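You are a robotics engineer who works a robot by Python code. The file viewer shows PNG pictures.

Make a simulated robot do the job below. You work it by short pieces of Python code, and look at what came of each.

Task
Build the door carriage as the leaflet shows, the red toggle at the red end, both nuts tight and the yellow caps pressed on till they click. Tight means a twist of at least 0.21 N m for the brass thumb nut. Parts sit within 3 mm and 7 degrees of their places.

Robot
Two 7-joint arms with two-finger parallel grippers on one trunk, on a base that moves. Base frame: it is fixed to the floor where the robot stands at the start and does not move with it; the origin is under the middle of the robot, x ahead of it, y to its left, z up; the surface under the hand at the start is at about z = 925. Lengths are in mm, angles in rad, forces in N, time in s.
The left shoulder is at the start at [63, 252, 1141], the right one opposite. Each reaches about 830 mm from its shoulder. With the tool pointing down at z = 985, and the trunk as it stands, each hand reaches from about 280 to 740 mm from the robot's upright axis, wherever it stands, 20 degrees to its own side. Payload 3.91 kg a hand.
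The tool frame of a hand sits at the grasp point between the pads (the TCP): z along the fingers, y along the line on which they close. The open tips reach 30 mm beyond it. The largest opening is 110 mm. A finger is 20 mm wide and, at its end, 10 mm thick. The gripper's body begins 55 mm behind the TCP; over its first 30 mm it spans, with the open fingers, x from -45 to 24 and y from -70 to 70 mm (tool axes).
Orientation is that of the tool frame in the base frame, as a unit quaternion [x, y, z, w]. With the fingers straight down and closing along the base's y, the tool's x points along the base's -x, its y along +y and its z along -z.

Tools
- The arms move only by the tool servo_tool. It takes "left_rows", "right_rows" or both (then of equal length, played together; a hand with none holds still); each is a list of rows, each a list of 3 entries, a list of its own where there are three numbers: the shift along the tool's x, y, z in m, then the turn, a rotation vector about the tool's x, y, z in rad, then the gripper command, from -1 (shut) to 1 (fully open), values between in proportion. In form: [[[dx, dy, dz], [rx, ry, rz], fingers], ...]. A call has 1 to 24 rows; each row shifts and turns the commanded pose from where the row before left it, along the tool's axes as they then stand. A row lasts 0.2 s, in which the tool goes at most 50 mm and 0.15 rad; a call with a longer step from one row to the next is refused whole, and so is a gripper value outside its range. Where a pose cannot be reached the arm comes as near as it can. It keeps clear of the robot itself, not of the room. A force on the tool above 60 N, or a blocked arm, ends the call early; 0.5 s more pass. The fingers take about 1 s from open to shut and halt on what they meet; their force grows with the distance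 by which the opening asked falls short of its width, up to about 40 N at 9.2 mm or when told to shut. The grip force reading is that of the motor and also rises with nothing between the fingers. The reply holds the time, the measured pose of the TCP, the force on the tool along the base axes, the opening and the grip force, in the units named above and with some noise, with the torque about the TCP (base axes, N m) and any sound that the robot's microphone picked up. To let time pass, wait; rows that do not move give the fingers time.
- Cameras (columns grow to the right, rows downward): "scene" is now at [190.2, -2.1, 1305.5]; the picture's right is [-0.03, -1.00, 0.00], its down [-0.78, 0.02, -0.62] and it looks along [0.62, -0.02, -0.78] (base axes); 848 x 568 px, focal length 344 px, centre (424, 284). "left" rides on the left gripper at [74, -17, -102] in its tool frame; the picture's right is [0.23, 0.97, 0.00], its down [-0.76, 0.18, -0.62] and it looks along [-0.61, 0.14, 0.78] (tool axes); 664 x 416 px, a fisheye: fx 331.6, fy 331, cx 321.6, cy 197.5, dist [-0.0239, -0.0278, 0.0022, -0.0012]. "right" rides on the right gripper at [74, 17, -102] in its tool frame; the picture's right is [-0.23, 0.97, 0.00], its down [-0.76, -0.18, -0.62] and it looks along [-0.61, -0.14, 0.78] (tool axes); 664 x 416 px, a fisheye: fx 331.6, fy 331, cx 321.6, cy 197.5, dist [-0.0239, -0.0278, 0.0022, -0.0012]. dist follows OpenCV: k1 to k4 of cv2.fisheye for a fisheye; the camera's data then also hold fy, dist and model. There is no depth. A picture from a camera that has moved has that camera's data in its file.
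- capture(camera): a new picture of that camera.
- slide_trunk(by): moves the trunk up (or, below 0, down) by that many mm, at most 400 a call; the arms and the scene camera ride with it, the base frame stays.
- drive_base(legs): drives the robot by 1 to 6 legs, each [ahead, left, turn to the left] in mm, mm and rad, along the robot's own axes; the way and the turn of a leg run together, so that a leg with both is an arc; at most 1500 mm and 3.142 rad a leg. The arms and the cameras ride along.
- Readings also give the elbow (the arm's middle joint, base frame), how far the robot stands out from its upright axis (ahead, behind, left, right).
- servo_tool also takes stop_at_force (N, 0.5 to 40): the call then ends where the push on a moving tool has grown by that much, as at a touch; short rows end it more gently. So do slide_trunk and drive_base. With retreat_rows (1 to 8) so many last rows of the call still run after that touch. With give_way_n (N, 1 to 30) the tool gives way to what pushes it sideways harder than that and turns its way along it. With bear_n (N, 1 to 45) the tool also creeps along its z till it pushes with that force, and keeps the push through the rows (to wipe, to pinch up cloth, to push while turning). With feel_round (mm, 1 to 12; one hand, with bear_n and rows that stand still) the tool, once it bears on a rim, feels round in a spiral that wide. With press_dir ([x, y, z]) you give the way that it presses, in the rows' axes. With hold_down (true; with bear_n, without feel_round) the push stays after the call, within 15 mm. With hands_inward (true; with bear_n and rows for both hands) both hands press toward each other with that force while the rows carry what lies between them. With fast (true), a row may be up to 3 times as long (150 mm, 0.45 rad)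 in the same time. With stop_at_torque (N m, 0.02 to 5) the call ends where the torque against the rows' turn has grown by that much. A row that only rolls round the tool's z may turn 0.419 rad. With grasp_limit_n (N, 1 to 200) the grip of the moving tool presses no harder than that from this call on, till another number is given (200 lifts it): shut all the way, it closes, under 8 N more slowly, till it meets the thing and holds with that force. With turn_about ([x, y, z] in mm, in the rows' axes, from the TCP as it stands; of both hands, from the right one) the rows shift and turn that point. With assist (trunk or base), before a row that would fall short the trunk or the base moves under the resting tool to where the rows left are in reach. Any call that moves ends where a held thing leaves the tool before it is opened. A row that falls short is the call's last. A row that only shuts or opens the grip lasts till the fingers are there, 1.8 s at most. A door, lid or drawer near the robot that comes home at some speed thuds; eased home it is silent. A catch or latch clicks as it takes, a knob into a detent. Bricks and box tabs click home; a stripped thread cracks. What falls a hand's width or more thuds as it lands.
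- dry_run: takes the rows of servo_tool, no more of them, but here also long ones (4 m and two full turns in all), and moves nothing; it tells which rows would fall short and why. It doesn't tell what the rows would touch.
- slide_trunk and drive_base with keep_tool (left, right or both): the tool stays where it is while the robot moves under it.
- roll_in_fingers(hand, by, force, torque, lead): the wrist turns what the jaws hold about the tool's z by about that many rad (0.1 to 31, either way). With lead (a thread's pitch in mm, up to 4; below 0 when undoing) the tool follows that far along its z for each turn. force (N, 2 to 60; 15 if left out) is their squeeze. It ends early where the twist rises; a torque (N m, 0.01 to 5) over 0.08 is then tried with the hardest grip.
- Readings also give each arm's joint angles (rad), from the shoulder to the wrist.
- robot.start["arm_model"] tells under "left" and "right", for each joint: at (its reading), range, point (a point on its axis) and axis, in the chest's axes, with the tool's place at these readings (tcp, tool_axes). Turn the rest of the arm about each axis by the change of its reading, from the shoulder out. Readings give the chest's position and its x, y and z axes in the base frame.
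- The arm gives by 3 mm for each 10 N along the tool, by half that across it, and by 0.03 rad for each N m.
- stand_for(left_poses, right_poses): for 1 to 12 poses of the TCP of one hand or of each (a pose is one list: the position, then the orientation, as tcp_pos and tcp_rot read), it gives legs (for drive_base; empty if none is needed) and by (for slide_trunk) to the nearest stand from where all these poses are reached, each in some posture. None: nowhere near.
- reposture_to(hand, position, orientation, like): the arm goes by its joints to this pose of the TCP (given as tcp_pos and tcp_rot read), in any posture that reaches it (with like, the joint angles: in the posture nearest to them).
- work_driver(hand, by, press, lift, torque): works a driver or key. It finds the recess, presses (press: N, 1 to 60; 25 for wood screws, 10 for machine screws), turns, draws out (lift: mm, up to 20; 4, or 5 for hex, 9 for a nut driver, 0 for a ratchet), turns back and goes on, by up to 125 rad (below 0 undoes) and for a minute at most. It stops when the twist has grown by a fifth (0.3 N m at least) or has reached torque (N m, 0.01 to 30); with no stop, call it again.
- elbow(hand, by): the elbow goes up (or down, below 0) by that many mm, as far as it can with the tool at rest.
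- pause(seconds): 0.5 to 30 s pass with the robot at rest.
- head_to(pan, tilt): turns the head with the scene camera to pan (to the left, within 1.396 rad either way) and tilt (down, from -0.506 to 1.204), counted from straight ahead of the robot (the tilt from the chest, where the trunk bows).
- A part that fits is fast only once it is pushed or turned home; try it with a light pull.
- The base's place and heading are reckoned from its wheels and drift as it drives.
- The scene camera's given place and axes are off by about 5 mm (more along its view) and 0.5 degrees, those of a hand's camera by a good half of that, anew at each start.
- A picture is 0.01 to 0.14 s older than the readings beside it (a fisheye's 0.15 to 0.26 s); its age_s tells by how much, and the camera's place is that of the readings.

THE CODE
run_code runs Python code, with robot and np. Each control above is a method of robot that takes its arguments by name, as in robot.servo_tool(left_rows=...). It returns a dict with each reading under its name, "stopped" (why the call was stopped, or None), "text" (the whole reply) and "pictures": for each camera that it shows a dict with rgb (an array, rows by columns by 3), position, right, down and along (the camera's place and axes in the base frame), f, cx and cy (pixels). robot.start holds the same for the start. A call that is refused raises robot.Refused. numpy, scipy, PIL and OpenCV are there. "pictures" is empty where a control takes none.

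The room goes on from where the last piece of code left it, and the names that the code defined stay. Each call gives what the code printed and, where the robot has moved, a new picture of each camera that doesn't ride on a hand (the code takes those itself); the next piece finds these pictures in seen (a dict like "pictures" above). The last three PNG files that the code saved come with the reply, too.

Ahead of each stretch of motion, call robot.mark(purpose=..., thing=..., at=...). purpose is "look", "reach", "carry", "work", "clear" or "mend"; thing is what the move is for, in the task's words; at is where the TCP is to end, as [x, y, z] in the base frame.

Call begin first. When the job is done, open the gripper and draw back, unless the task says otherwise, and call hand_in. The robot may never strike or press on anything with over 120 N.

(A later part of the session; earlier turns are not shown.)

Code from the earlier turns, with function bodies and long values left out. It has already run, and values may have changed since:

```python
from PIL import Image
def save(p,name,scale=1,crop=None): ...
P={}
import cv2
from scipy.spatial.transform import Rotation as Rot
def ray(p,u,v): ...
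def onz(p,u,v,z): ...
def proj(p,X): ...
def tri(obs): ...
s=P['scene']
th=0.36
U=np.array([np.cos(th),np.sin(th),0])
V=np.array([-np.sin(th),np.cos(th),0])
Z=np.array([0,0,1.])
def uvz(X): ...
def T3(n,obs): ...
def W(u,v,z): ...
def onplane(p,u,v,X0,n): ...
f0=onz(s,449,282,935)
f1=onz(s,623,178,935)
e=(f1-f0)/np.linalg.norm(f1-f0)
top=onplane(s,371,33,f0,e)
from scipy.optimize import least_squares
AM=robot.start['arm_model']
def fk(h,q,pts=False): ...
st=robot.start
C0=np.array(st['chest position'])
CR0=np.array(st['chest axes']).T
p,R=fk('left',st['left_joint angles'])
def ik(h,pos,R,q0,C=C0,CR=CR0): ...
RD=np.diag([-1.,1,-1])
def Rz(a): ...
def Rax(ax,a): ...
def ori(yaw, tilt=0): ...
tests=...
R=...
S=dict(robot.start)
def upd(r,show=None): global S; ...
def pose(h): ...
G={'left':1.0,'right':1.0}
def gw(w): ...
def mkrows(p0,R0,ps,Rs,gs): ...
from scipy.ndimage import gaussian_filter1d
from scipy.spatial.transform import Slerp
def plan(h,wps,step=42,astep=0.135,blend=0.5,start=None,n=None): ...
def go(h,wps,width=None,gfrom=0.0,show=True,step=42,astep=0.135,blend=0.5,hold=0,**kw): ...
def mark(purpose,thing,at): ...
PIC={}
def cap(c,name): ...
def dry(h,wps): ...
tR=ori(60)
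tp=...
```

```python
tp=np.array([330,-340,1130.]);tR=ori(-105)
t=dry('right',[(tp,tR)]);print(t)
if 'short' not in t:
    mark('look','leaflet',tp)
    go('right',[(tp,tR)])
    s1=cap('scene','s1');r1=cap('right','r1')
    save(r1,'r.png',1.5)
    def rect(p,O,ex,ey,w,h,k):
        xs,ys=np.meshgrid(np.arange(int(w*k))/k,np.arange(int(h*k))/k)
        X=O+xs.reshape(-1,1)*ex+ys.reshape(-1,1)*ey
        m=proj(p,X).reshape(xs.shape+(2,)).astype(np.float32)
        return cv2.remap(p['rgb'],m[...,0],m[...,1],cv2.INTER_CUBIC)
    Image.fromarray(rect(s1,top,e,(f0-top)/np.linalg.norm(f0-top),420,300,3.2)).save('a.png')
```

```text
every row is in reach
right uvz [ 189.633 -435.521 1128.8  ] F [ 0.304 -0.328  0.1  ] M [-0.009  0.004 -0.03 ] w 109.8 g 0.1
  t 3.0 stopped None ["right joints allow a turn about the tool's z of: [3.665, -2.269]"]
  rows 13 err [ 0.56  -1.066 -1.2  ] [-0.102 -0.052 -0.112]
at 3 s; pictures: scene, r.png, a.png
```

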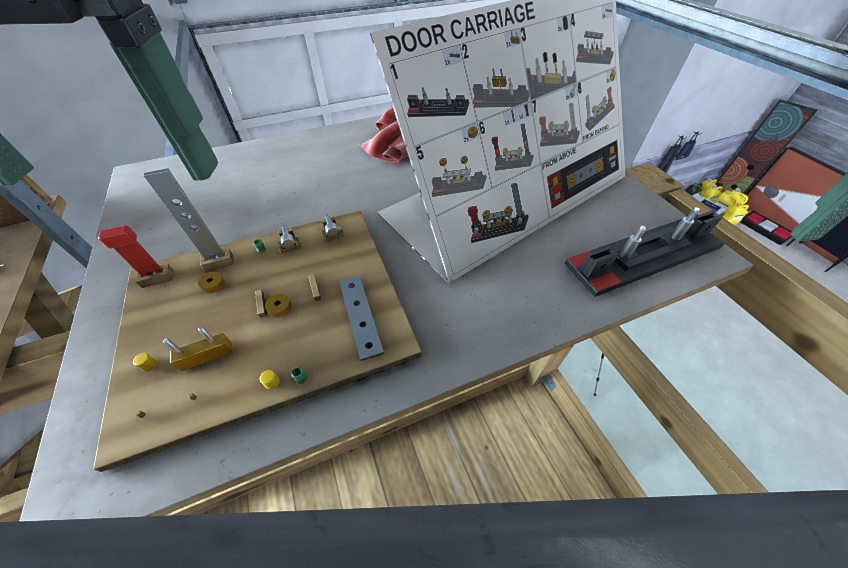

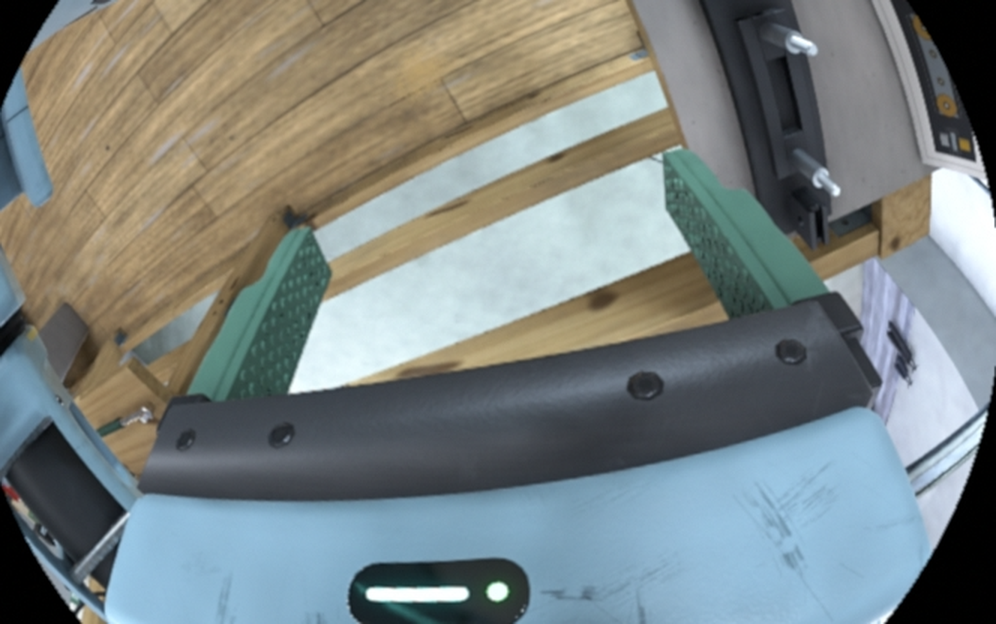

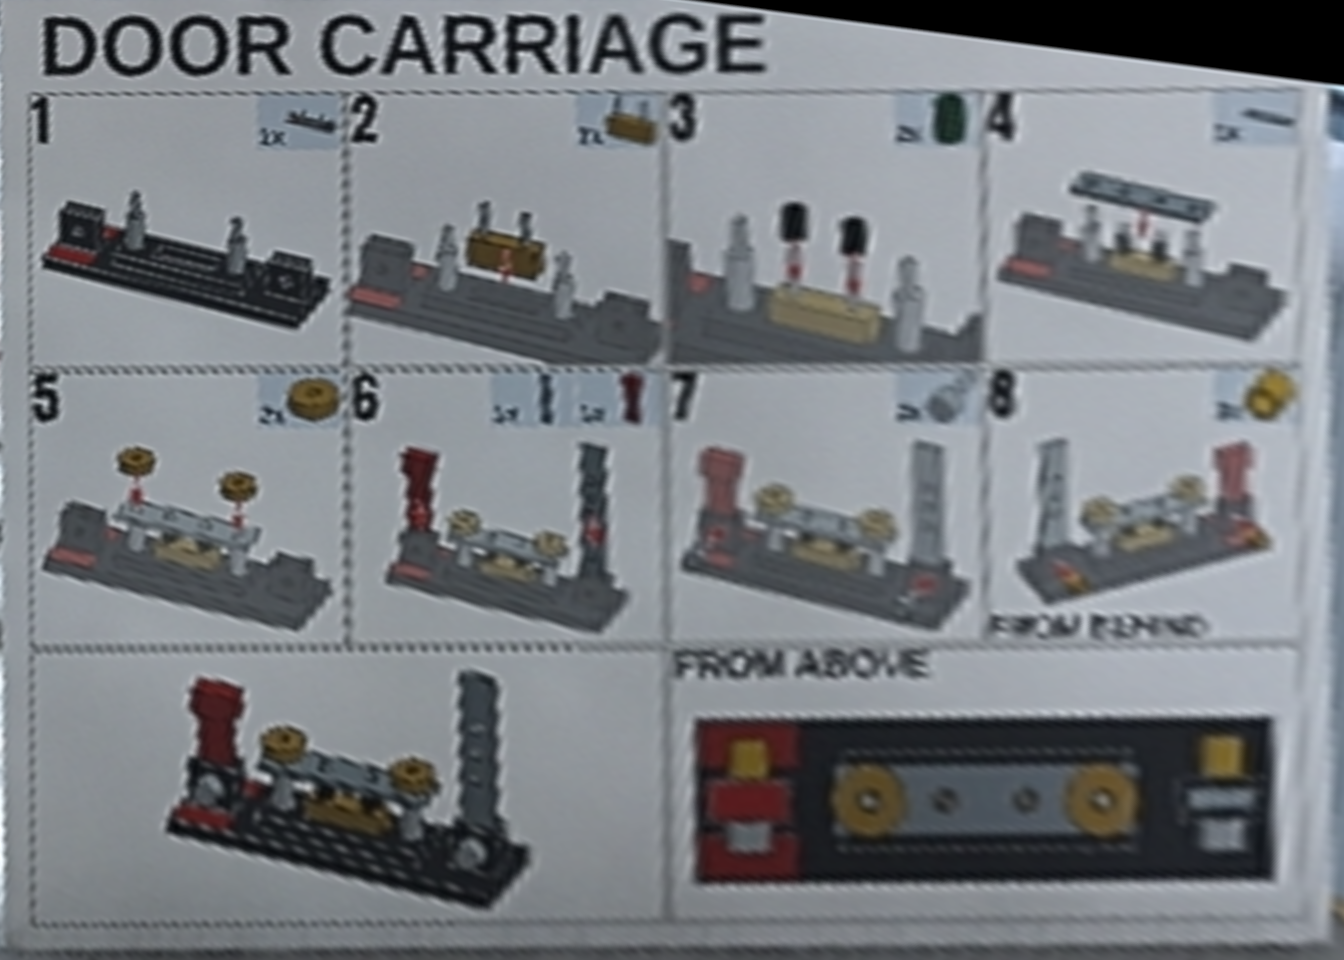

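```python
for uv in [(30,50),(80,25),(128,1)]:
    print([onz(r1,uv[0]/1.5,uv[1]/1.5,z) for z in (30,150,300)])
for uv in [(630,50),(470,120),(310,205),(120,335),(70,305),(90,335)]: print(uvz(onz(r1,uv[0]/1.5,uv[1]/1.5,0)))
T3('studL',[(s1,550+557/6-.5,180+287/6-.5),(r1,811/1.5-.5,49/1.5-.5)])
T3('studR',[(s1,550+880/6-.5,180+175/6-.5),(r1,835/1.5-.5,191/1.5-.5)])
T3('bracket',[(s1,549,382),(r1,637/1.5,55/1.5)])
T3('railknot',[(s1,805,342),(r1,601/1.5,299/1.5)])
T3('railend',[(s1,480+545/3,130+195/3),(r1,870/1.5,225/1.5)])
save(r1,'r.png',5,(420,0,664,200));save(r1,'a.png',4,(0,0,240,280))
```

```text
[array([-1174.935,    57.876,    30.   ]), array([-1023.48 ,    25.658,   150.   ]), array([-834.162,  -14.614,  300.   ])]
[array([-856.42 ,   -7.486,   30.   ]), array([-736.787,  -33.174,  150.   ]), array([-587.247,  -65.284,  300.   ])]
[array([-625.749,  -37.29 ,   30.   ]), array([-529.163,  -60.001,  150.   ]), array([-408.43 ,  -88.388,  300.   ])]
[ 460.336 -713.487    0.   ]
[   8.888 -709.35     0.   ]
[-516.789 -698.546   -0.   ]
[-1729.497  -679.598     0.   ]
[-1890.095  -405.29      0.   ]
[-1941.546  -580.83      0.   ]
studL [ 522.313 -302.697  993.253] [ 382.199 -467.291  993.253] [4.5, 4.5]
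studR [ 559.803 -396.578  991.312] [ 384.214 -568.361  991.312] [5.2, 5.2]
bracket [ 705.483 -510.257   16.649] [ 480.509 -726.071   16.649] [11.5, 11.5]
railknot [ 422.084 -576.994  854.56 ] [ 191.766 -688.696  854.56 ] [5.1, 5.1]
railend [ 763.484 -518.935  853.319] [ 531.735 -754.625  853.319] [10.3, 10.3]
at 3 s; pictures: r.png, a.png
```

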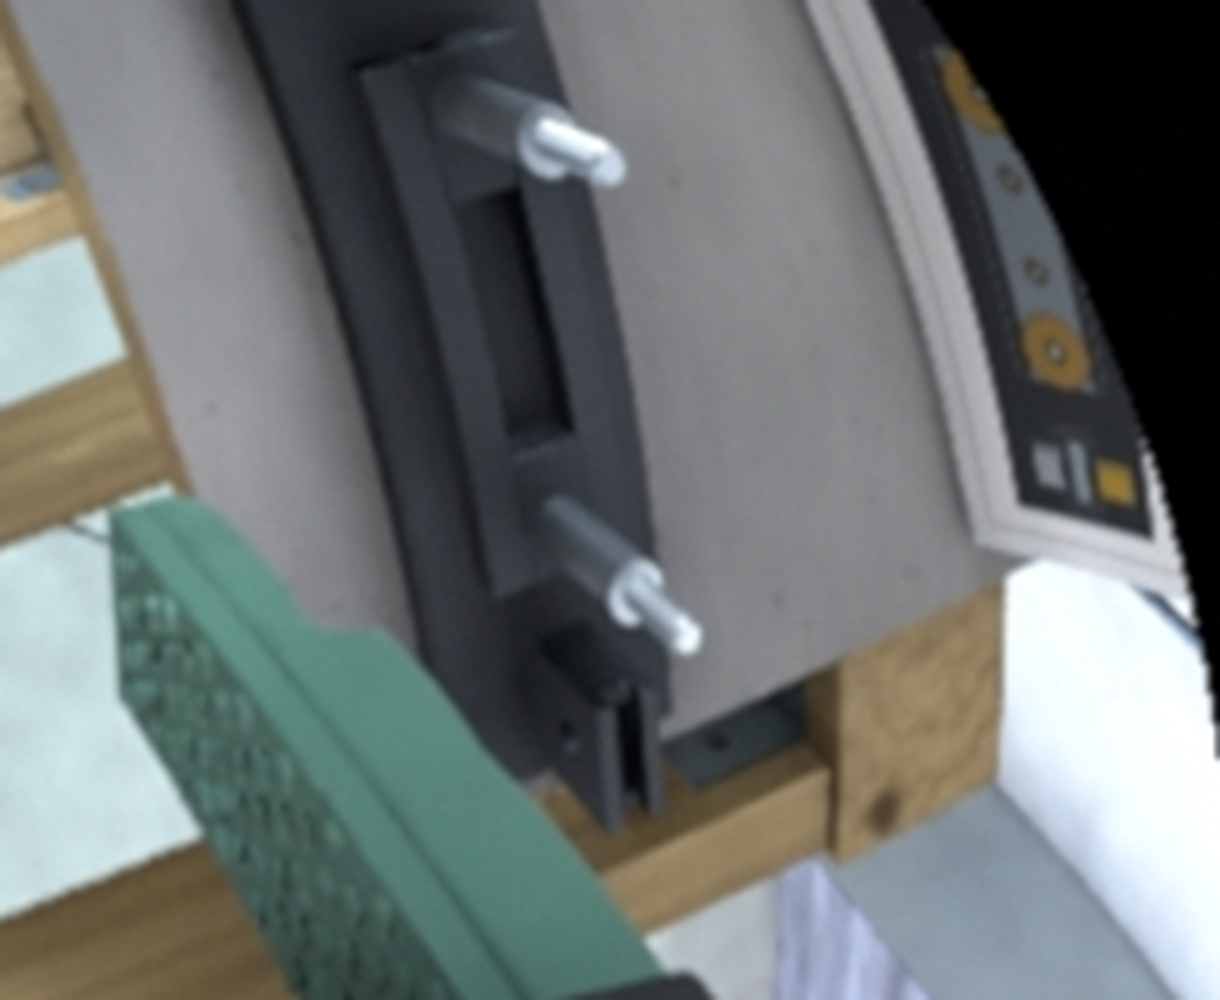

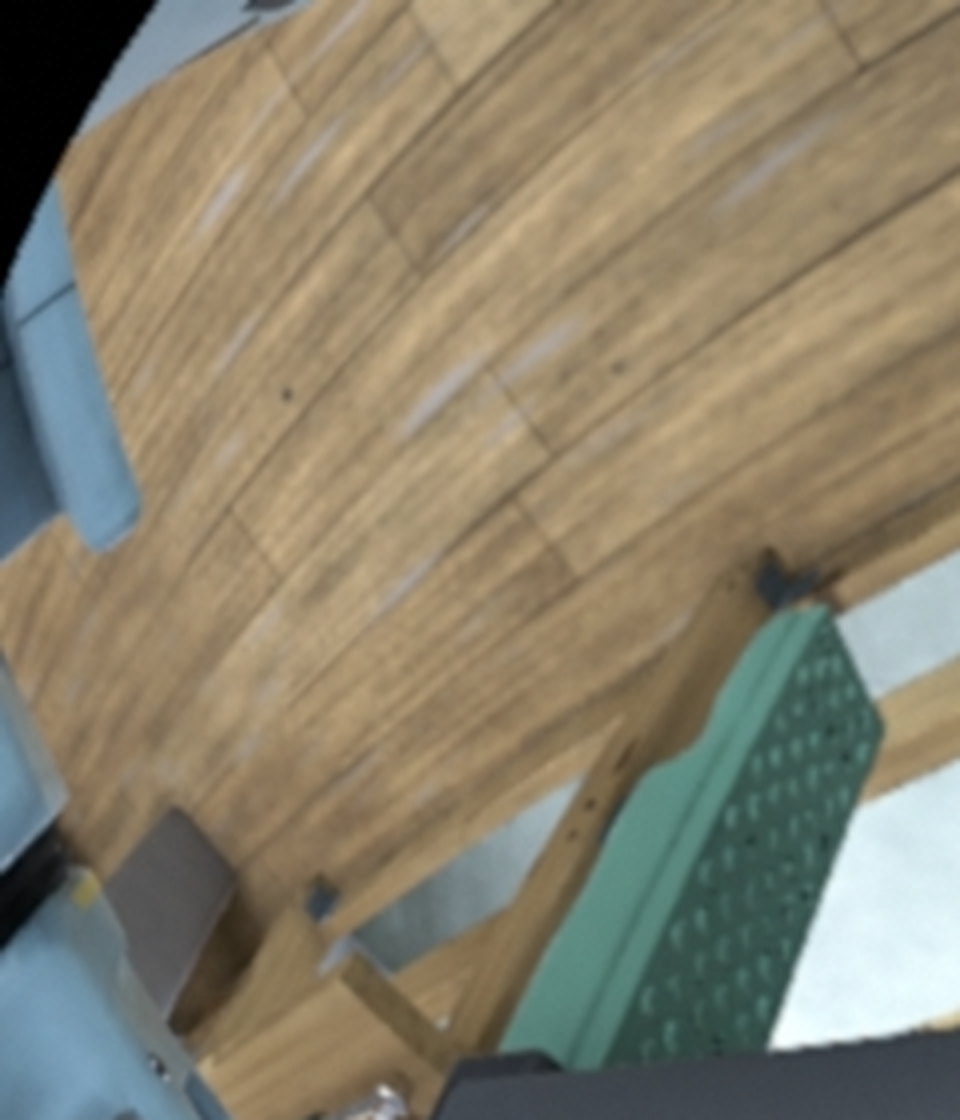

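```python
for X in [(-289,-200,200),(-289,-260,200),(-250,-250,100),(-200,-200,200),(0,-289,200),(0,-330,200),(289,-300,200)]: print(X,proj(r1,X))
def lean(R,deg): return Rax(U,-np.radians(deg))@R   # fingers point to the right
tests=dict(block=(W(450,100,985),ori(-90)),blockP=(W(380,-510,1000),ori(-90)),g1=(W(370,-25,985),ori(-90)),g1hi=(W(370,-25,1060),ori(-90)),plate=(W(425,-95,980),ori(0)),nutR=(W(380,-560,1030),ori(-90)),
 tog=(W(575,160,1040),ori(-90)),arm=(W(575,70,1090),ori(-90)),armP=(W(380,-612,1120),ori(-90)),pin=(W(575,-100,990),ori(0,40)),pinR=(W(320,-612,980),ori(0,35)),pinR2=(W(320,-612,980),lean(ori(0,35),20)),pinL=(W(320,-410,980),ori(0,35)),
 capR=(W(435,-612,985),ori(180,30)),capR2=(W(435,-612,985),lean(ori(180,30),20)),capL=(W(435,-410,985),ori(180,30)))
for uu,vv,hd in [(0,-290,0),(-40,-300,-0.05),(-60,-300,-0.15)]:
    Cb=W(uu,vv,0)+Rz(hd)@C0;CRb=Rz(hd)@CR0;print(uu,vv,hd)
    for n,(pp,R) in tests.items():
        q0=np.array(st['left_joint angles']);q0[6]=0
        q,er=ik('left',pp,R,q0,Cb,CRb)
        pr=Rz(-hd)@(pp-W(uu,vv,0));Rr=Rz(-hd)@R
        t=dry('left',[(np.array([420,150,1120.]),ori(-70)),(pr,Rr)])
        print('  ',n,round(er,1),q,t[:130])
```

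```text
(-289, -200, 200) [[131.872   9.888]]
(-289, -260, 200) [[135.455  24.931]]
(-250, -250, 100) [[156.547  14.078]]
(-200, -200, 200) [[152.96    0.963]]
(0, -289, 200) [[212.67    6.915]]
(0, -330, 200) [[215.199  18.539]]
(289, -300, 200) [[305.349  -8.768]]
0 -290 0
   block 0.0 [ 2.186  1.901 -1.572  2.173  1.612 -1.719 -0.935] every row is in reach
   blockP 0.0 [ 2.135  0.033 -1.539  1.57   1.674 -1.606  0.329] every row is in reach
   g1 22.5 [ 2.48   1.736 -1.83   2.493  1.751 -1.754 -0.422] left hand would fall short: row 2 (row 2: joint 4 at its end (1 is at the shoulder); short by 87.0 mm and 0.105 rad; the last pose
   g1hi 6.5 [ 2.458  1.675 -1.489  2.493  1.984 -1.906 -0.321] left hand would fall short: row 2 (row 2: joint 4 at its end (1 is at the shoulder); short by 12.0 mm and 0.017 rad; the last pose
   plate 0.0 [ 2.085  1.417 -1.511  2.43   1.661 -1.638  1.376] every row is in reach
   nutR 0.0 [ 2.201 -0.124 -1.532  1.315  1.73  -1.63   0.237] every row is in reach
   tog 0.0 [ 2.185  1.59  -1.452  1.565  1.566 -1.842 -1.237] every row is in reach
   arm 0.0 [ 2.248  1.448 -1.389  1.677  1.643 -1.962 -0.965] every row is in reach
   armP 0.0 [ 2.375 -0.361 -1.477  0.84   1.834 -1.76   0.03 ] left hand would fall short: row 2 (row 2: the arm would meet the robot's body; short by 43.0 mm and 0.052 rad; no clear posture re
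   pin 0.0 [ 1.917  1.37  -1.465  2.336  0.868 -1.422  1.374] every row is in reach
   pinR 16.8 [ 2.021 -0.381 -1.57   1.439  1.033 -1.851  2.087] left hand would fall short: row 2 (row 2: the arm would meet the robot's body; short by 59.0 mm and 0.227 rad; no clear posture re
   pinR2 0.0 [ 1.887 -0.314 -1.515  1.607  0.746 -1.808  2.259] left hand would fall short: row 2 (row 2: the arm would meet the robot's body; short by 25.0 mm and 0.105 rad; no clear posture re
   pinL 0.0 [ 2.101  0.016 -1.63   2.214  1.238 -1.987  2.495] every row is in reach
   capR 15.5 [ 2.051 -0.381 -1.569  0.425  2.068 -1.729 -1.92 ] left hand would fall short: row 2 (row 2: the arm would meet the robot's body; short by 30.0 mm and 0.175 rad; no clear posture re
   capR2 0.0 [ 1.913 -0.176 -1.297  0.787  1.877 -1.526 -1.923] every row is in reach
   capL 0.0 [ 1.85   0.333 -1.284  1.505  1.917 -1.796 -1.536] every row is in reach
-40 -300 -0.05
   block 0.0 [ 2.176  1.896 -1.567  2.043  1.594 -1.717 -1.012] every row is in reach
   blockP 0.0 [ 2.122  0.153 -1.534  1.572  1.66  -1.621  0.262] every row is in reach
   g1 0.0 [ 2.188  1.818 -1.562  2.487  1.675 -1.698 -0.485] every row is in reach
   g1hi 0.0 [ 2.326  1.741 -1.393  2.419  1.902 -1.913 -0.429] every row is in reach
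   plate 0.0 [ 2.09   1.49  -1.524  2.329  1.647 -1.644  1.252] every row is in reach
   nutR 0.0 [ 2.186 -0.007 -1.53   1.327  1.711 -1.646  0.181] every row is in reach
   tog 0.0 [ 2.188  1.561 -1.452  1.39   1.522 -1.841 -1.338] every row is in reach
   arm 0.0 [ 2.259  1.441 -1.403  1.522  1.582 -1.965 -1.075] every row is in reach
   armP 0.0 [ 2.351 -0.244 -1.488  0.871  1.809 -1.77  -0.009] left hand would fall short: row 2 (row 2: the arm would meet the robot's body; short by 12.0 mm and 0.017 rad; the last pose is in
   pin 0.0 [ 1.956  1.437 -1.508  2.233  0.89  -1.337  1.288] every row is in reach
   pinR 0.0 [ 2.085 -0.313 -1.634  1.406  1.108 -1.817  2.077] left hand would fall short: row 2 (row 2: the arm would meet the robot's body; short by 22.0 mm and 0.087 rad; the last pose is in
   pinR2 0.0 [ 1.858 -0.174 -1.474  1.666  0.712 -1.811  2.204] every row is in reach
   pinL 0.0 [ 2.074  0.18  -1.619  2.252  1.182 -1.987  2.406] every row is in reach
   capR 14.9 [ 2.05  -0.381 -1.556  0.22   2.019 -1.806 -2.061] left hand would fall short: row 2 (row 2: the arm would meet the robot's body; short by 22.0 mm and 0.14 rad; no clear posture rea
   capR2 0.0 [ 1.924 -0.1   -1.285  0.726  1.886 -1.566 -1.999] every row is in reach
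   capL 0.0 [ 1.858  0.419 -1.276  1.445  1.916 -1.831 -1.624] every row is in reach
-60 -300 -0.15
   block 0.0 [ 2.197  2.016 -1.562  2.009  1.574 -1.745 -1.067] every row is in reach
   blockP 0.0 [ 2.11   0.302 -1.523  1.639  1.65  -1.636  0.28 ] every row is in reach
   g1 0.0 [ 2.229  1.97  -1.577  2.47   1.662 -1.74  -0.552] every row is in reach
   g1hi 0.0 [ 2.373  1.878 -1.404  2.403  1.881 -1.974 -0.481] every row is in reach
   plate 0.0 [ 2.115  1.643 -1.544  2.328  1.642 -1.655  1.198] every row is in reach
   nutR 0.0 [ 2.172  0.145 -1.523  1.407  1.697 -1.66   0.21 ] every row is in reach
   tog 0.0 [ 2.182  1.663 -1.421  1.343  1.487 -1.859 -1.393] every row is in reach
   arm 0.0 [ 2.613  1.552 -1.735  1.493  1.548 -1.987 -1.125] every row is in reach
   armP 0.0 [ 2.331 -0.078 -1.489  0.993  1.793 -1.779  0.046] every row is in reach
   pin 0.0 [ 2.051  1.587 -1.607  2.233  0.903 -1.298  1.254] every row is in reach
   pinR 0.0 [ 2.049 -0.164 -1.603  1.493  1.071 -1.87   2.096] every row is in reach
   pinR2 0.0 [ 1.833 -0.037 -1.436  1.741  0.694 -1.852  2.206] every row is in reach
   pinL 0.0 [ 2.083  0.32  -1.631  2.309  1.191 -1.987  2.428] every row is in reach
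   capR 5.2 [ 2.017 -0.286 -1.246  0.189  1.695 -1.88  -2.08 ] left hand would fall short: row 2 (row 2: the arm is stretched; short by 7.0 mm and 0.035 rad; the last pose is in reach with the 
   capR2 0.0 [ 1.902  0.076 -1.262  0.855  1.879 -1.56  -1.948] every row is in reach
   capL 0.0 [ 1.845  0.568 -1.257  1.496  1.929 -1.828 -1.622] every row is in reach
at 3 s; pictures: scene
```

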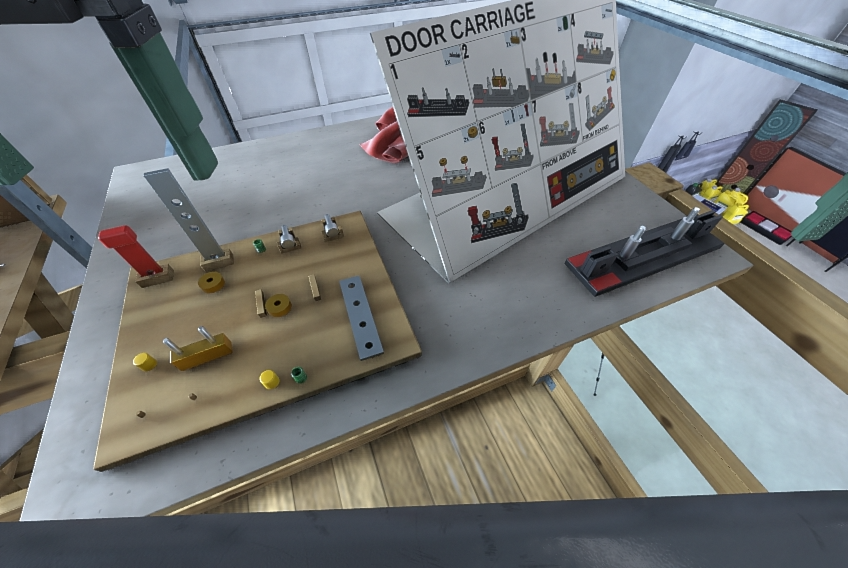

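```python
def capn(c,name,n=3):
    ps=[cap(c,name) for i in range(n)];p=ps[-1]
    p['rgb']=np.clip(np.mean([q['rgb'].astype(float) for q in ps],0)+.5,0,255).astype(np.uint8)
    for k in('position','right','down','along'): p[k]=np.mean([q[k] for q in ps],0)
    for h in('left','right'): p['S'][h+'_tcp_pos']=np.mean([q['S'][h+'_tcp_pos'] for q in ps],0)
    return p
s1=capn('scene','s1');l1=capn('left','l1')
for i in range(4):
    r=robot.capture(camera='left');print({k:v for k,v in r.items() if k not in('pictures','text')},r['pictures']['left']['position'])
mark('reach','brass block',S['left_tcp_pos'])
r=upd(robot.drive_base(legs=[[76,-333,-0.095]],keep_tool='left'),['left','right']);print(r['text'])
r=upd(robot.head_to(pan=0.68,tilt=0.85))
s2=capn('scene','s2');l2=capn('left','l2');save(l2,'l.png',1.5)
```

```text
{'stopped': None, 'taken': ''} [ 314.1  173.8 1306.6]
{'stopped': None, 'taken': ''} [ 314.1  173.8 1306.6]
{'stopped': None, 'taken': ''} [ 314.1  173.8 1306.6]
{'stopped': None, 'taken': ''} [ 314.1  173.8 1306.6]
left uvz [ 428.343   44.242 1205.   ] F [-0.21   0.293 -1.   ] M [-0.053  0.03   0.01 ] w 110.2 g 0.0
right uvz [ 151.481 -575.772 1127.8  ] F [-0.491  0.399 -0.2  ] M [ 0.021 -0.029  0.02 ] w 109.8 g 0.1
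  t 6.5 stopped None ['cut short: leg 1']
time_s: 6.5
left_tcp_pos: [385.3, 192.3, 1205.0]
left_tcp_rot: [-0.002, 1.0, -0.002, 0.002]
left_force: [-0.3, 0.2, -1.0]
left_moment: [-0.06, 0.01, 0.01]
left_width: 110.2
left_grip_force: 0.0
left_joint angles: [2.834, 1.183, -1.655, 2.021, 2.168, -2.005, 1.005]
left_elbow: [216.8, 406.7, 1246.8]
right_tcp_pos: [344.6, -485.5, 1127.8]
right_tcp_rot: [0.685, 0.729, -0.002, 0.0]
right_force: [-0.6, 0.2, -0.2]
right_moment: [0.03, -0.02, 0.02]
right_width: 109.8
right_grip_force: 0.1
right_joint angles: [2.587, 1.316, -1.534, 2.241, -1.084, 1.92, -0.654]
right_elbow: [164.4, -707.3, 1200.2]
trunk travel left (down, up): [-404.0, 110.0]
robot x, y, heading: [27.1, -135.6, -0.04]
stands out: [402.0, 289.0, 618.0, 634.0]
chest position: [72.5, -135.4, 1149.4]
chest axes: [[0.8949, -0.0334, -0.445], [0.0372, 0.9993, -0.0003], [0.4447, -0.0163, 0.8955]]
head pan, tilt: [-0.026, 0.897]
cut short: leg 1
at 8 s; pictures: scene, l.png
```

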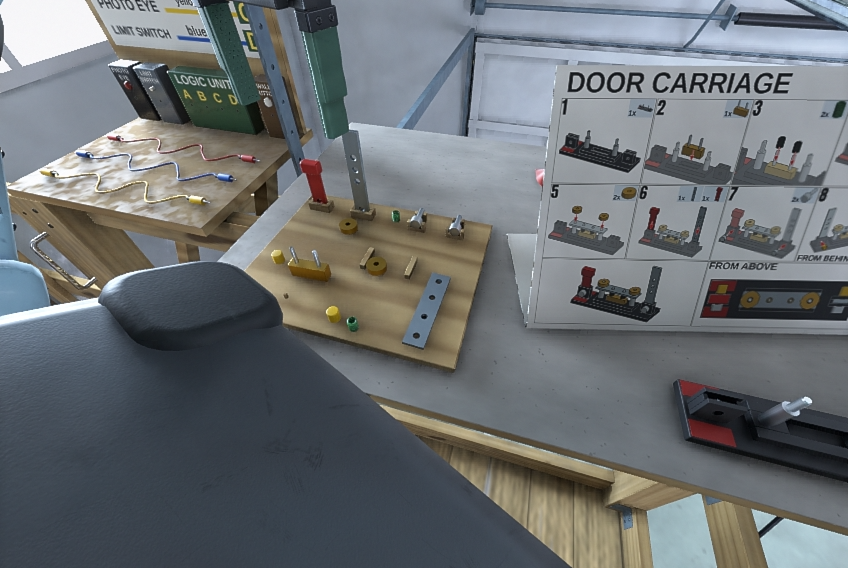

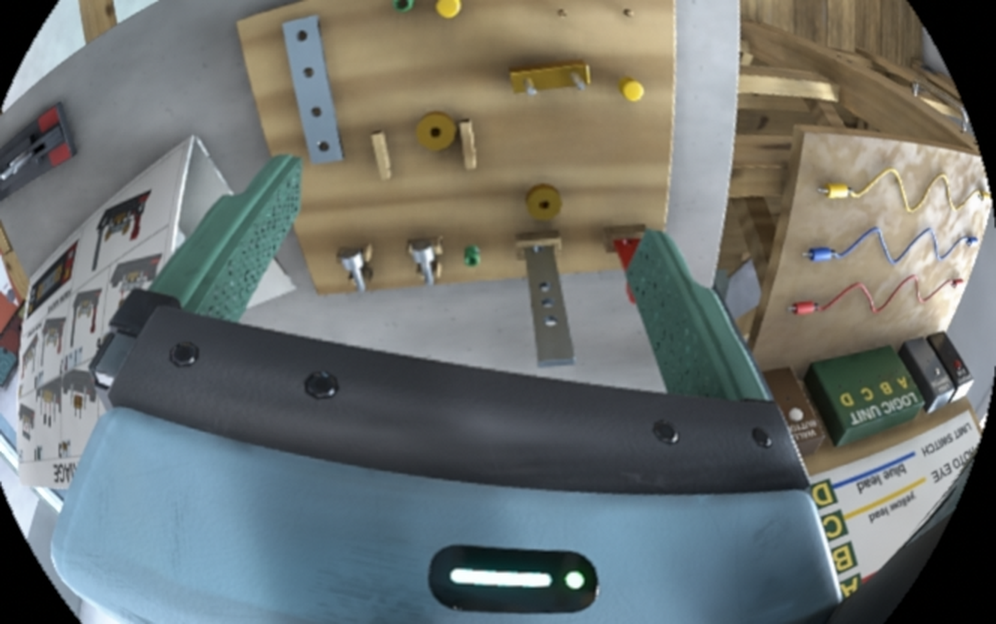

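```python
b1=T3('bp1',[(s1,80+345/4-.5,150+765/4-.5),(l1,150+955/4-.5,224/4-.5)])
b2=T3('bp2',[(s1,80+484/4-.5,150+716/4-.5),(l1,150+822/4-.5,237/4-.5)])
bc=uvz((b1+b2)/2)
tp=W(bc[0],bc[1],1075)
mark('reach','brass block',tp)
go('left',[(tp,ori(-90))],width=60)
l3=capn('left','l3')
r=upd(robot.drive_base(legs=[[46,-197,-0.06]],keep_tool='left'),['left','right']);print(r['text'])
r=upd(robot.head_to(pan=0.2,tilt=0.85))
s3=capn('scene','s3');l4=capn('left','l4');save(l4,'l.png',2)
```

```text
bp1 [370.432 252.708 998.678] [435.708 106.015 998.678] [2.0, 2.0]
bp2 [ 382.618  222.515 1000.041] [ 436.477   73.465 1000.041] [1.3, 1.3]
left uvz [ 435.503   89.095 1073.9  ] F [ 1.017 -0.703  0.1  ] M [-0.015  0.016 -0.05 ] w 60.3 g 0.0
  t 10.5 stopped None ["left joints allow a turn about the tool's z of: [2.618, -3.316]"]
  rows 11 err [-0.59  -0.645 -1.1  ] [-0.159  0.029 -0.104]
left uvz [ 434.063   88.675 1073.3  ] F [-0.515 -0.233  0.9  ] M [0.013 0.006 0.01 ] w 60.3 g 0.1
right uvz [ 134.034 -629.788 1129.4  ] F [ 0.41  -0.047  0.8  ] M [ 0.019 -0.007 -0.03 ] w 109.8 g 0.0
  t 14.4 stopped stopped in leg 1: the robot was blocked (the scanner: something stands in an arm's way); the commanded pose is now the measured one ['stops so far: 1', "stopped in leg 1: the robot was blocked (the scanner: something stands in an arm's way); the commanded pose is now the measured one"]
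time_s: 14.4
left_tcp_pos: [375.0, 235.9, 1073.3]
left_tcp_rot: [0.57, 0.822, -0.001, 0.002]
left_force: [-0.4, -0.4, 0.9]
left_moment: [0.01, 0.01, 0.01]
left_width: 60.3
left_grip_force: 0.1
left_joint angles: [2.461, 1.628, -1.546, 2.217, 1.84, -1.941, -0.517]
left_elbow: [139.7, 395.2, 1144.2]
right_tcp_pos: [347.3, -542.2, 1129.4]
right_tcp_rot: [0.691, 0.723, -0.001, 0.001]
right_force: [0.4, 0.1, 0.8]
right_moment: [0.02, 0.0, -0.03]
right_width: 109.8
right_grip_force: 0.0
right_joint angles: [2.587, 1.314, -1.534, 2.239, -1.084, 1.922, -0.654]
right_elbow: [158.8, -759.3, 1199.5]
trunk travel left (down, up): [-404.0, 111.0]
robot x, y, heading: [36.5, -187.2, -0.059]
stands out: [402.0, 290.0, 653.0, 634.0]
chest position: [80.5, -188.4, 1148.9]
chest axes: [[0.894, -0.049, -0.4453], [0.0547, 0.9985, 0.0], [0.4446, -0.0244, 0.8954]]
head pan, tilt: [0.679, 0.848]
stops so far: 1
stopped in leg 1: the robot was blocked (the scanner: something stands in an arm's way); the commanded pose is now the measured one
at 16 s; pictures: scene, l.png
```

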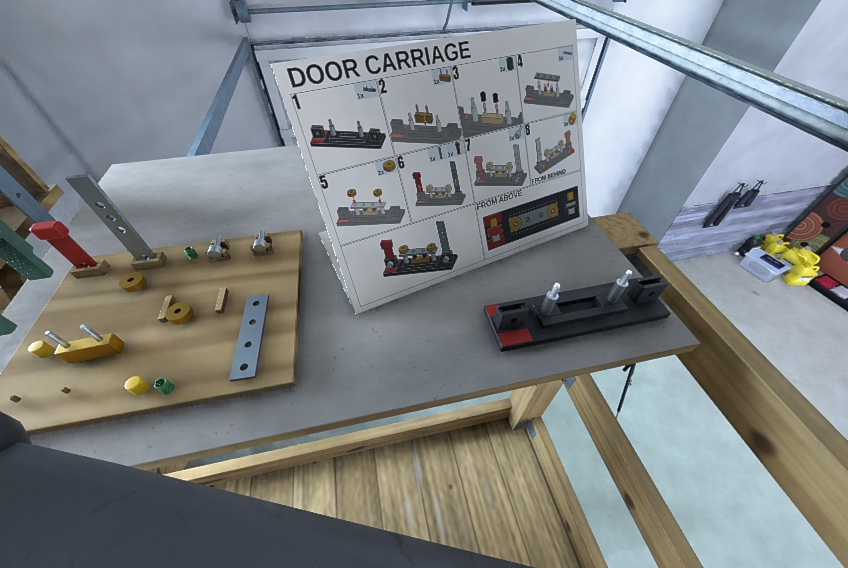

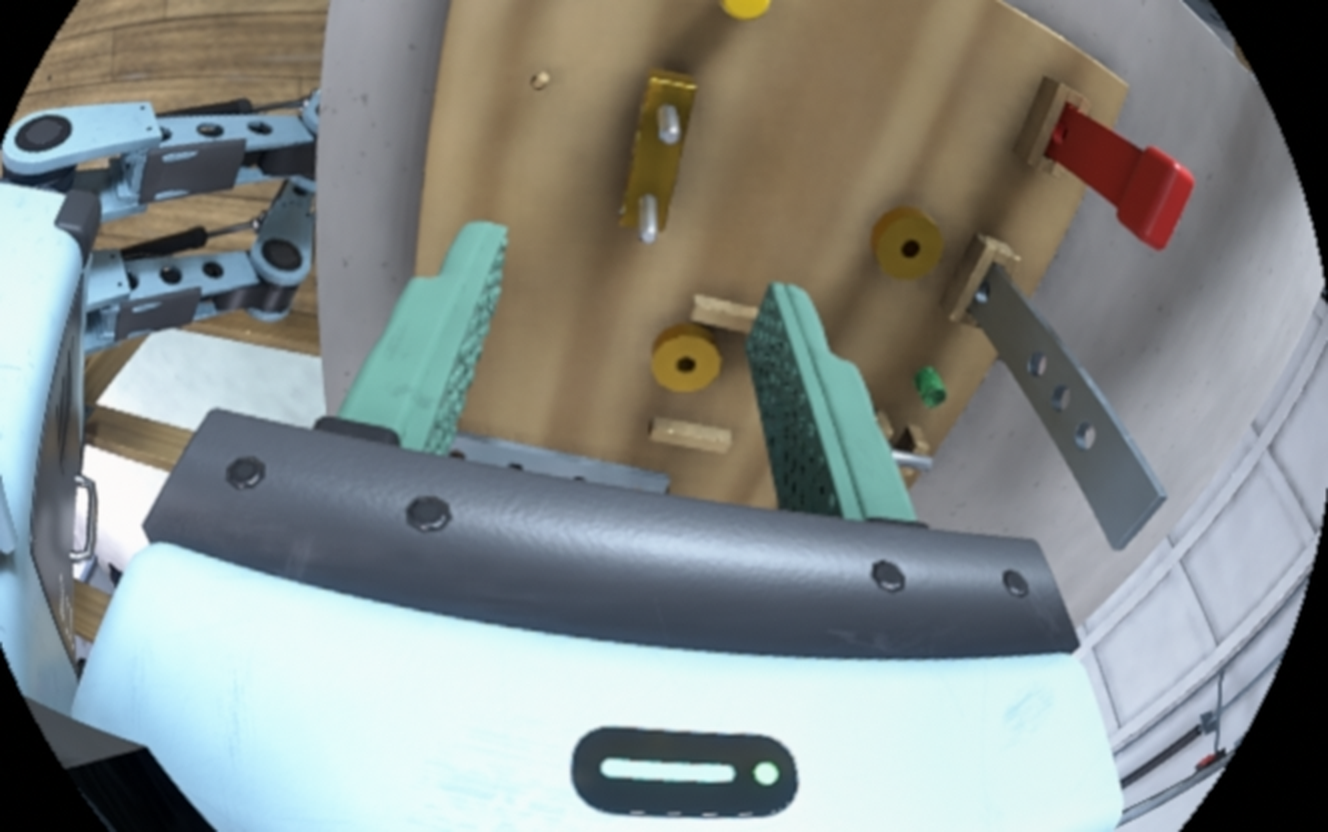

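```python
def vz(p,u,v):
    o,d=ray(p,u,v);return uvz(o)[1:],uvz(d)[1:]/abs(uvz(d)[1])
print(vz(s1,847,62),vz(s1,847,93),vz(s3,847,112),vz(s3,847,150))
r2=capn('right','r2');save(r2,'r.png',1.5)
save(s1,'a.png',4,(560,0,848,130));save(s3,'b.png',4,(520,0,848,180))
```

```text
(array([ -68.933, 1305.6  ]), array([-1.   , -0.242])) (array([ -68.933, 1305.6  ]), array([-1.   , -0.283])) (array([-248.791, 1309.   ]), array([-1.   , -0.296])) (array([-248.791, 1309.   ]), array([-1.   , -0.352]))
at 16 s; pictures: r.png, a.png, b.png
```

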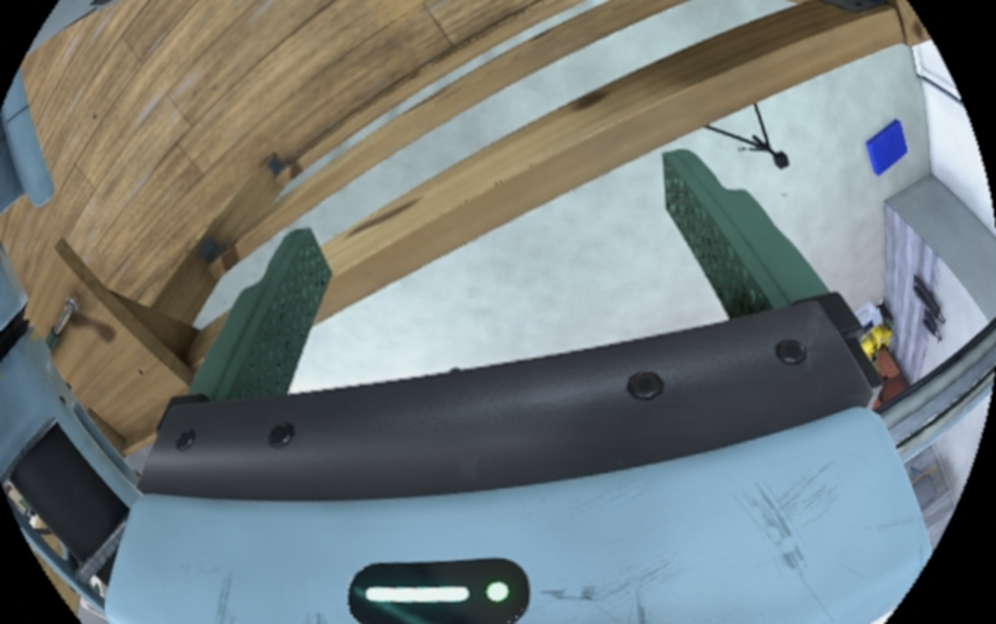

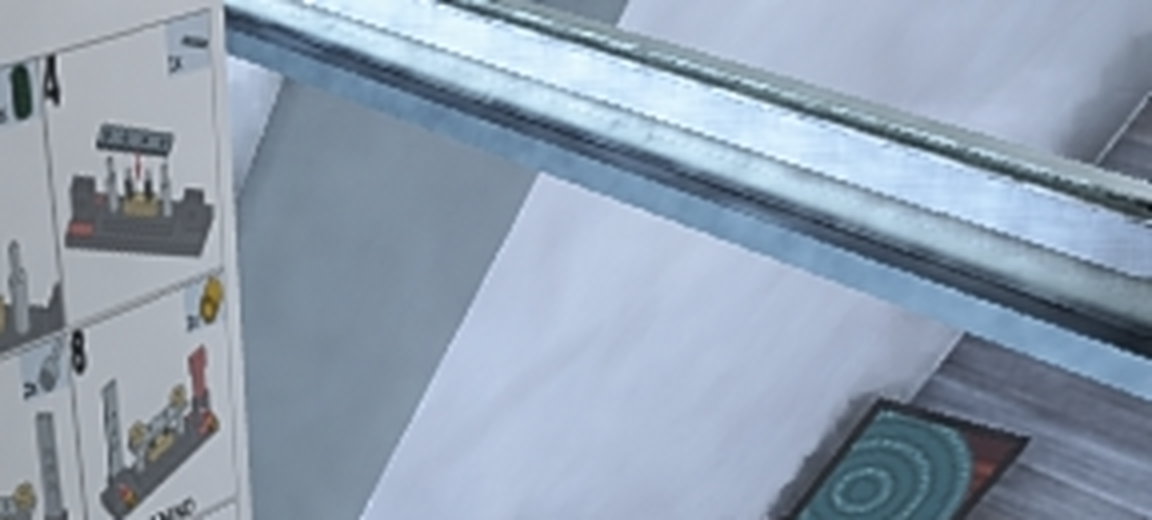

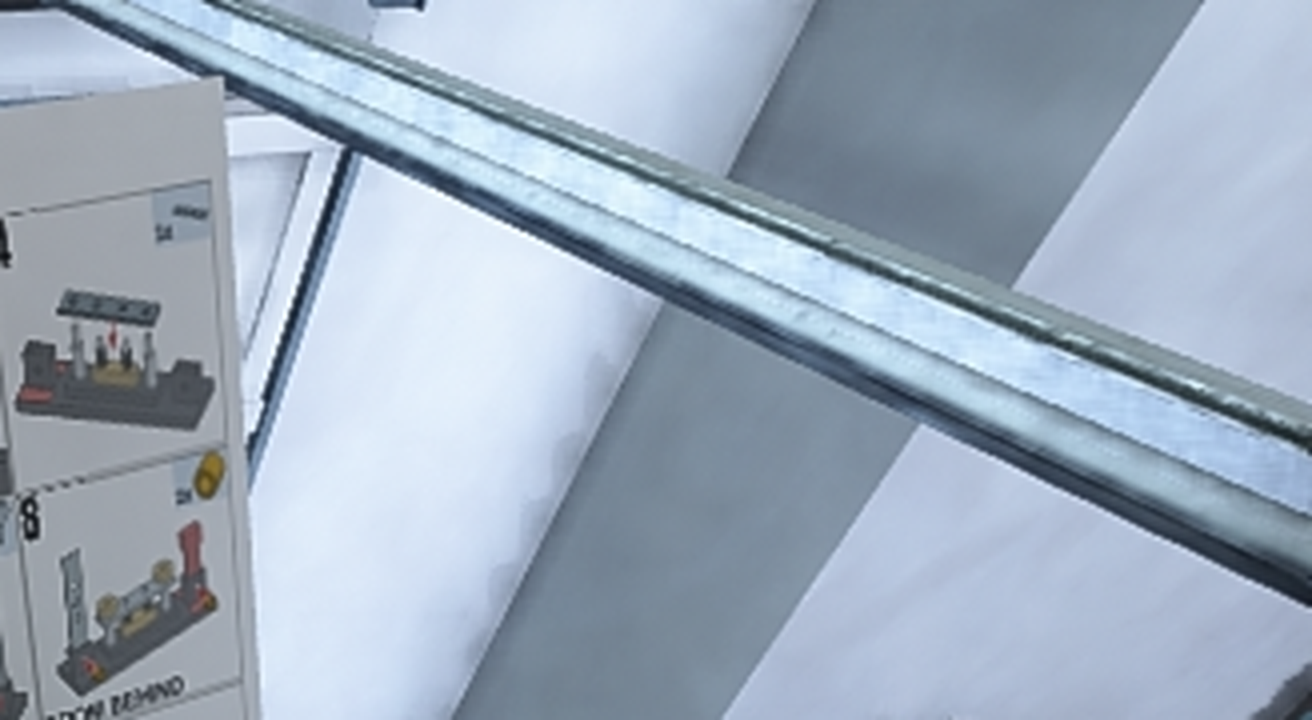

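```python
def trackview(p,u0,u1,v=-880):
    im=rect(p,W(u1,v,1220),-U,-Z,u1-u0,260,1.0).copy()
    for z in range(1000,1220,50): cv2.putText(im,str(z),(0,1220-z+4),0,0.4,(255,0,0));cv2.line(im,(40,1220-z),(55,1220-z),(255,0,0))
    return im
Image.fromarray(np.vstack([trackview(PIC[k],100,1400) for k in('s1','s3','r0','r1','r2')])).save('a.png')
```

```text
at 16 s; pictures: a.png
```

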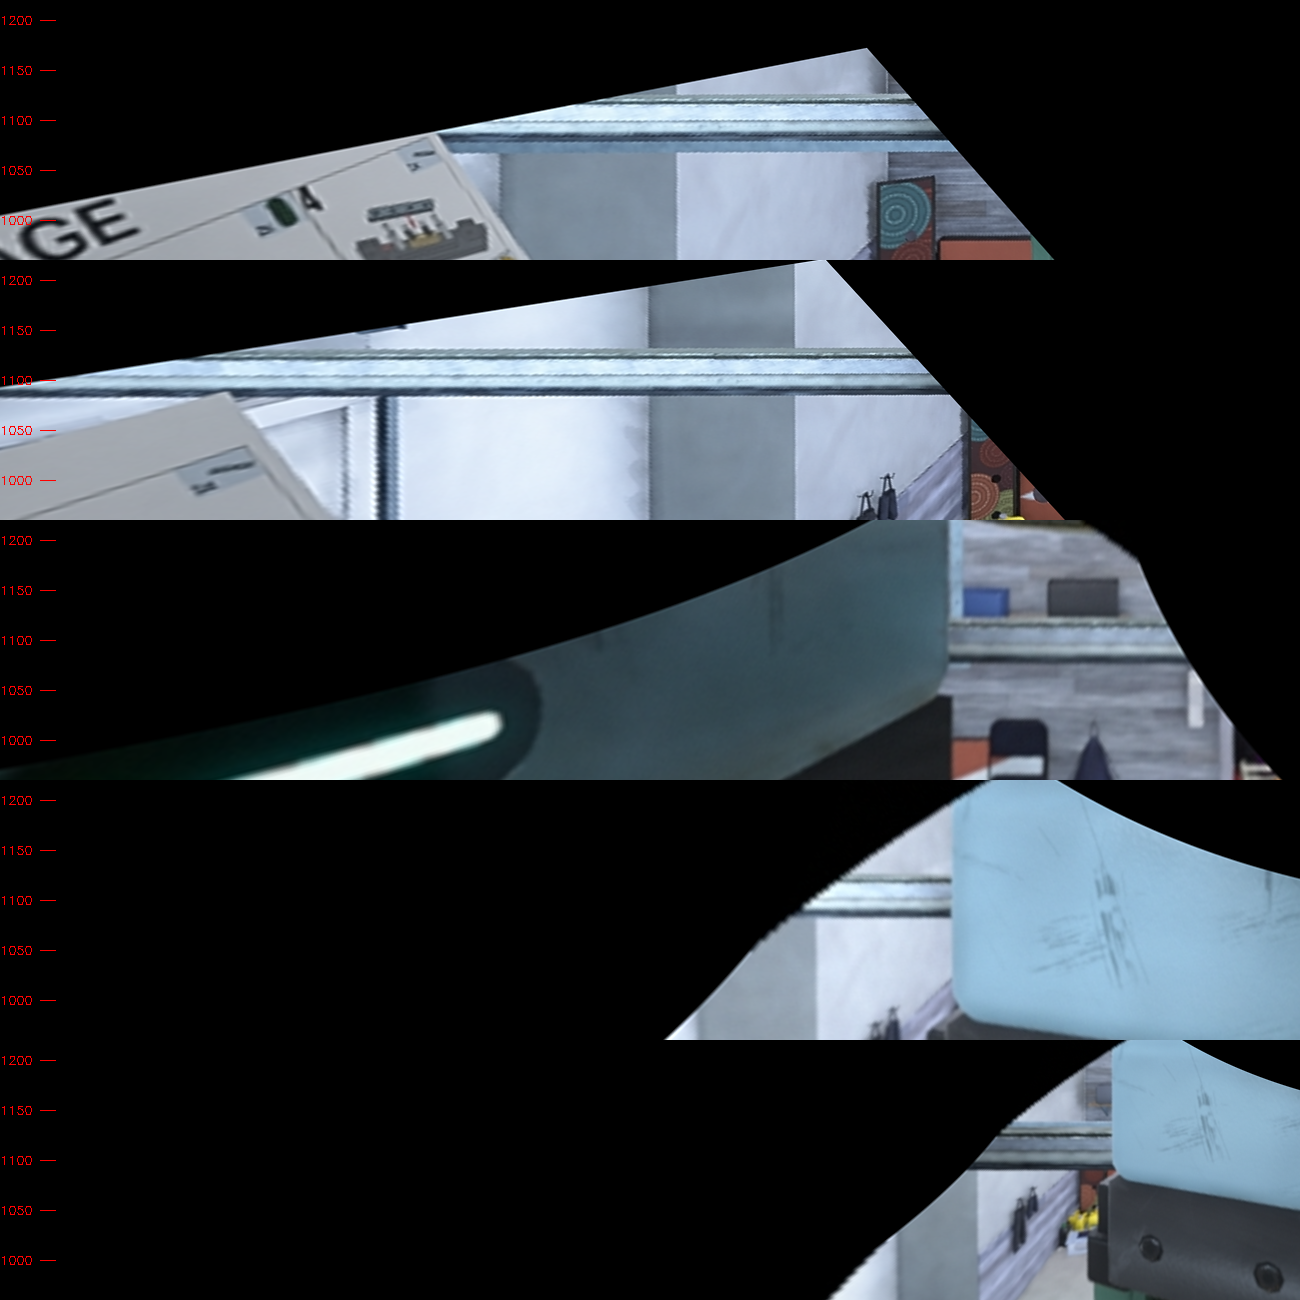

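```python
mark('look','room beside the right arm',S['left_tcp_pos'])
r=upd(robot.head_to(pan=-1.3,tilt=0.25))
s4=cap('scene','s4')
```

```text
at 18 s; pictures: scene
```

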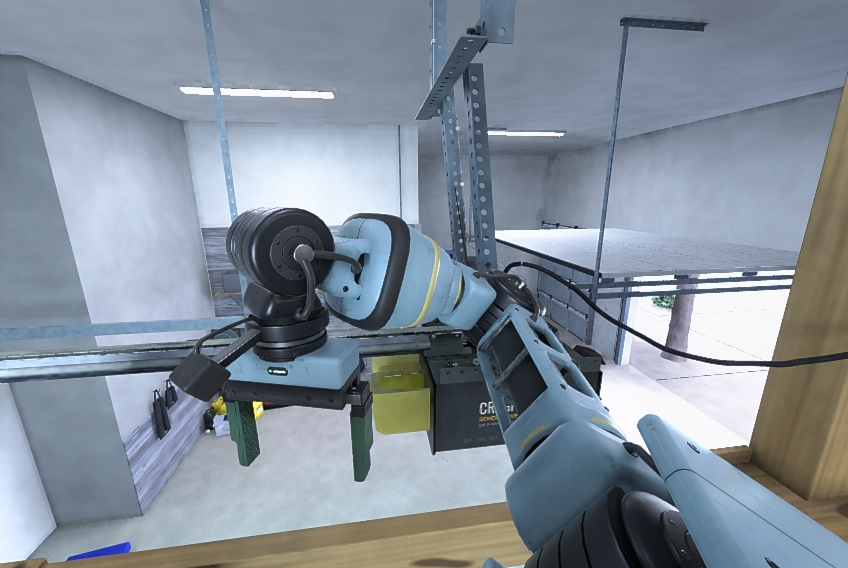

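```python
print(uvz(s4['position']))
for n,uv in dict(hang_lo=(487,270),hang_lo_front=(477,270),hang_hi=(473,66),hang2=(460,265),op_top=(436,385),op_bot=(434,453),op_rear=(603,365),lamp_t=(372,385),lamp_b=(380,433),track=(100,357),track2=(400,340),rail=(300,530),rail2=(300,552),post=(755,440),cord=(660,348),th=(230,200)).items():
    print(n,[uvz(onplane(s4,*uv,W(0,v,0),V)).round() for v in(-700,-850,-940)])
def chest():
    return np.array(S['chest position']),np.array(S['chest axes']).T
def ikw(h,p,R,q0=None,C=None):
    C=C or chest();q,er=ik(h,p,R,np.array(S[h+'_joint angles'] if q0 is None else q0),*C)
    ps=fk(h,q,True)[2];return q,round(er,1),uvz(C[0]+C[1]@ps[3]).round(),uvz(C[0]+C[1]@ps[5]).round()
stand=(-50,-285,-0.15)
Cn=(W(stand[0],stand[1],0)+Rz(stand[2])@(C0-[2,1.6,0]),Rz(stand[2])@CR0)
bx,by,bh=S['robot x, y, heading']
def tonow(p,R): return np.array([bx,by,0])+Rz(bh-stand[2])@(p-W(stand[0],stand[1],0)),Rz(bh-stand[2])@R
for p,R in [(W(365,-745,1040),ori(-90,-28)),(W(380,-635,965),ori(-90,-62))]:
    pn,Rn=tonow(p,R);print(uvz(pn),ikw('right',p,R,C=Cn),ikw('right',pn,Rn)[2:],dry('right',[(pn,Rn)]))
```

```text
[  56.702 -327.68  1363.8  ]
hang_lo [array([ -71., -700., 1282.]), array([-122., -850., 1249.]), array([-153., -940., 1229.])]
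hang_lo_front [array([ -59., -700., 1282.]), array([-105., -850., 1249.]), array([-133., -940., 1229.])]
hang_hi [array([ -47., -700., 1489.]), array([ -88., -850., 1539.]), array([-113., -940., 1569.])]
hang2 [array([ -39., -700., 1289.]), array([ -77., -850., 1258.]), array([-100., -940., 1240.])]
op_top [array([ -12., -700., 1139.]), array([ -40., -850., 1049.]), array([ -57., -940.,  995.])]
op_bot [array([ -11., -700., 1041.]), array([ -38., -850.,  911.]), array([ -54., -940.,  833.])]
op_rear [array([-235., -700., 1150.]), array([-352., -850., 1063.]), array([-422., -940., 1012.])]
lamp_t [array([  65., -700., 1146.]), array([  68., -850., 1058.]), array([  70., -940., 1006.])]
lamp_b [array([  58., -700., 1079.]), array([  58., -850.,  964.]), array([  58., -940.,  895.])]
track [array([ 342., -700., 1202.]), array([ 457., -850., 1137.]), array([ 526., -940., 1098.])]
track2 [array([  31., -700., 1202.]), array([  20., -850., 1136.]), array([  14., -940., 1097.])]
rail [array([ 165., -700.,  945.]), array([ 208., -850.,  776.]), array([ 234., -940.,  675.])]
rail2 [array([ 168., -700.,  909.]), array([ 213., -850.,  726.]), array([ 239., -940.,  616.])]
post [array([-508., -700., 1003.]), array([-736., -850.,  858.]), array([-872., -940.,  771.])]
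cord [array([-315., -700., 1168.]), array([-464., -850., 1090.]), array([-554., -940., 1042.])]
th [array([ 195., -700., 1360.]), array([ 251., -850., 1359.]), array([ 285., -940., 1358.])]
[ 423.3   -608.442 1040.   ] (array([ 2.113,  0.575, -1.501,  1.117, -1.068,  1.671, -1.478]), np.float64(0.0), array([  60., -815., 1167.]), array([ 365., -834., 1208.])) (array([ 126., -708., 1166.]), array([ 431., -697., 1208.])) every row is in reach
[ 428.241 -497.534  965.   ] (array([ 1.757,  0.503, -1.327,  1.117, -0.752,  1.499, -1.543]), np.float64(0.0), array([  72., -797., 1065.]), array([ 380., -803., 1054.])) (array([ 136., -689., 1065.]), array([ 443., -665., 1054.])) every row is in reach
at 18 s; pictures: scene
```

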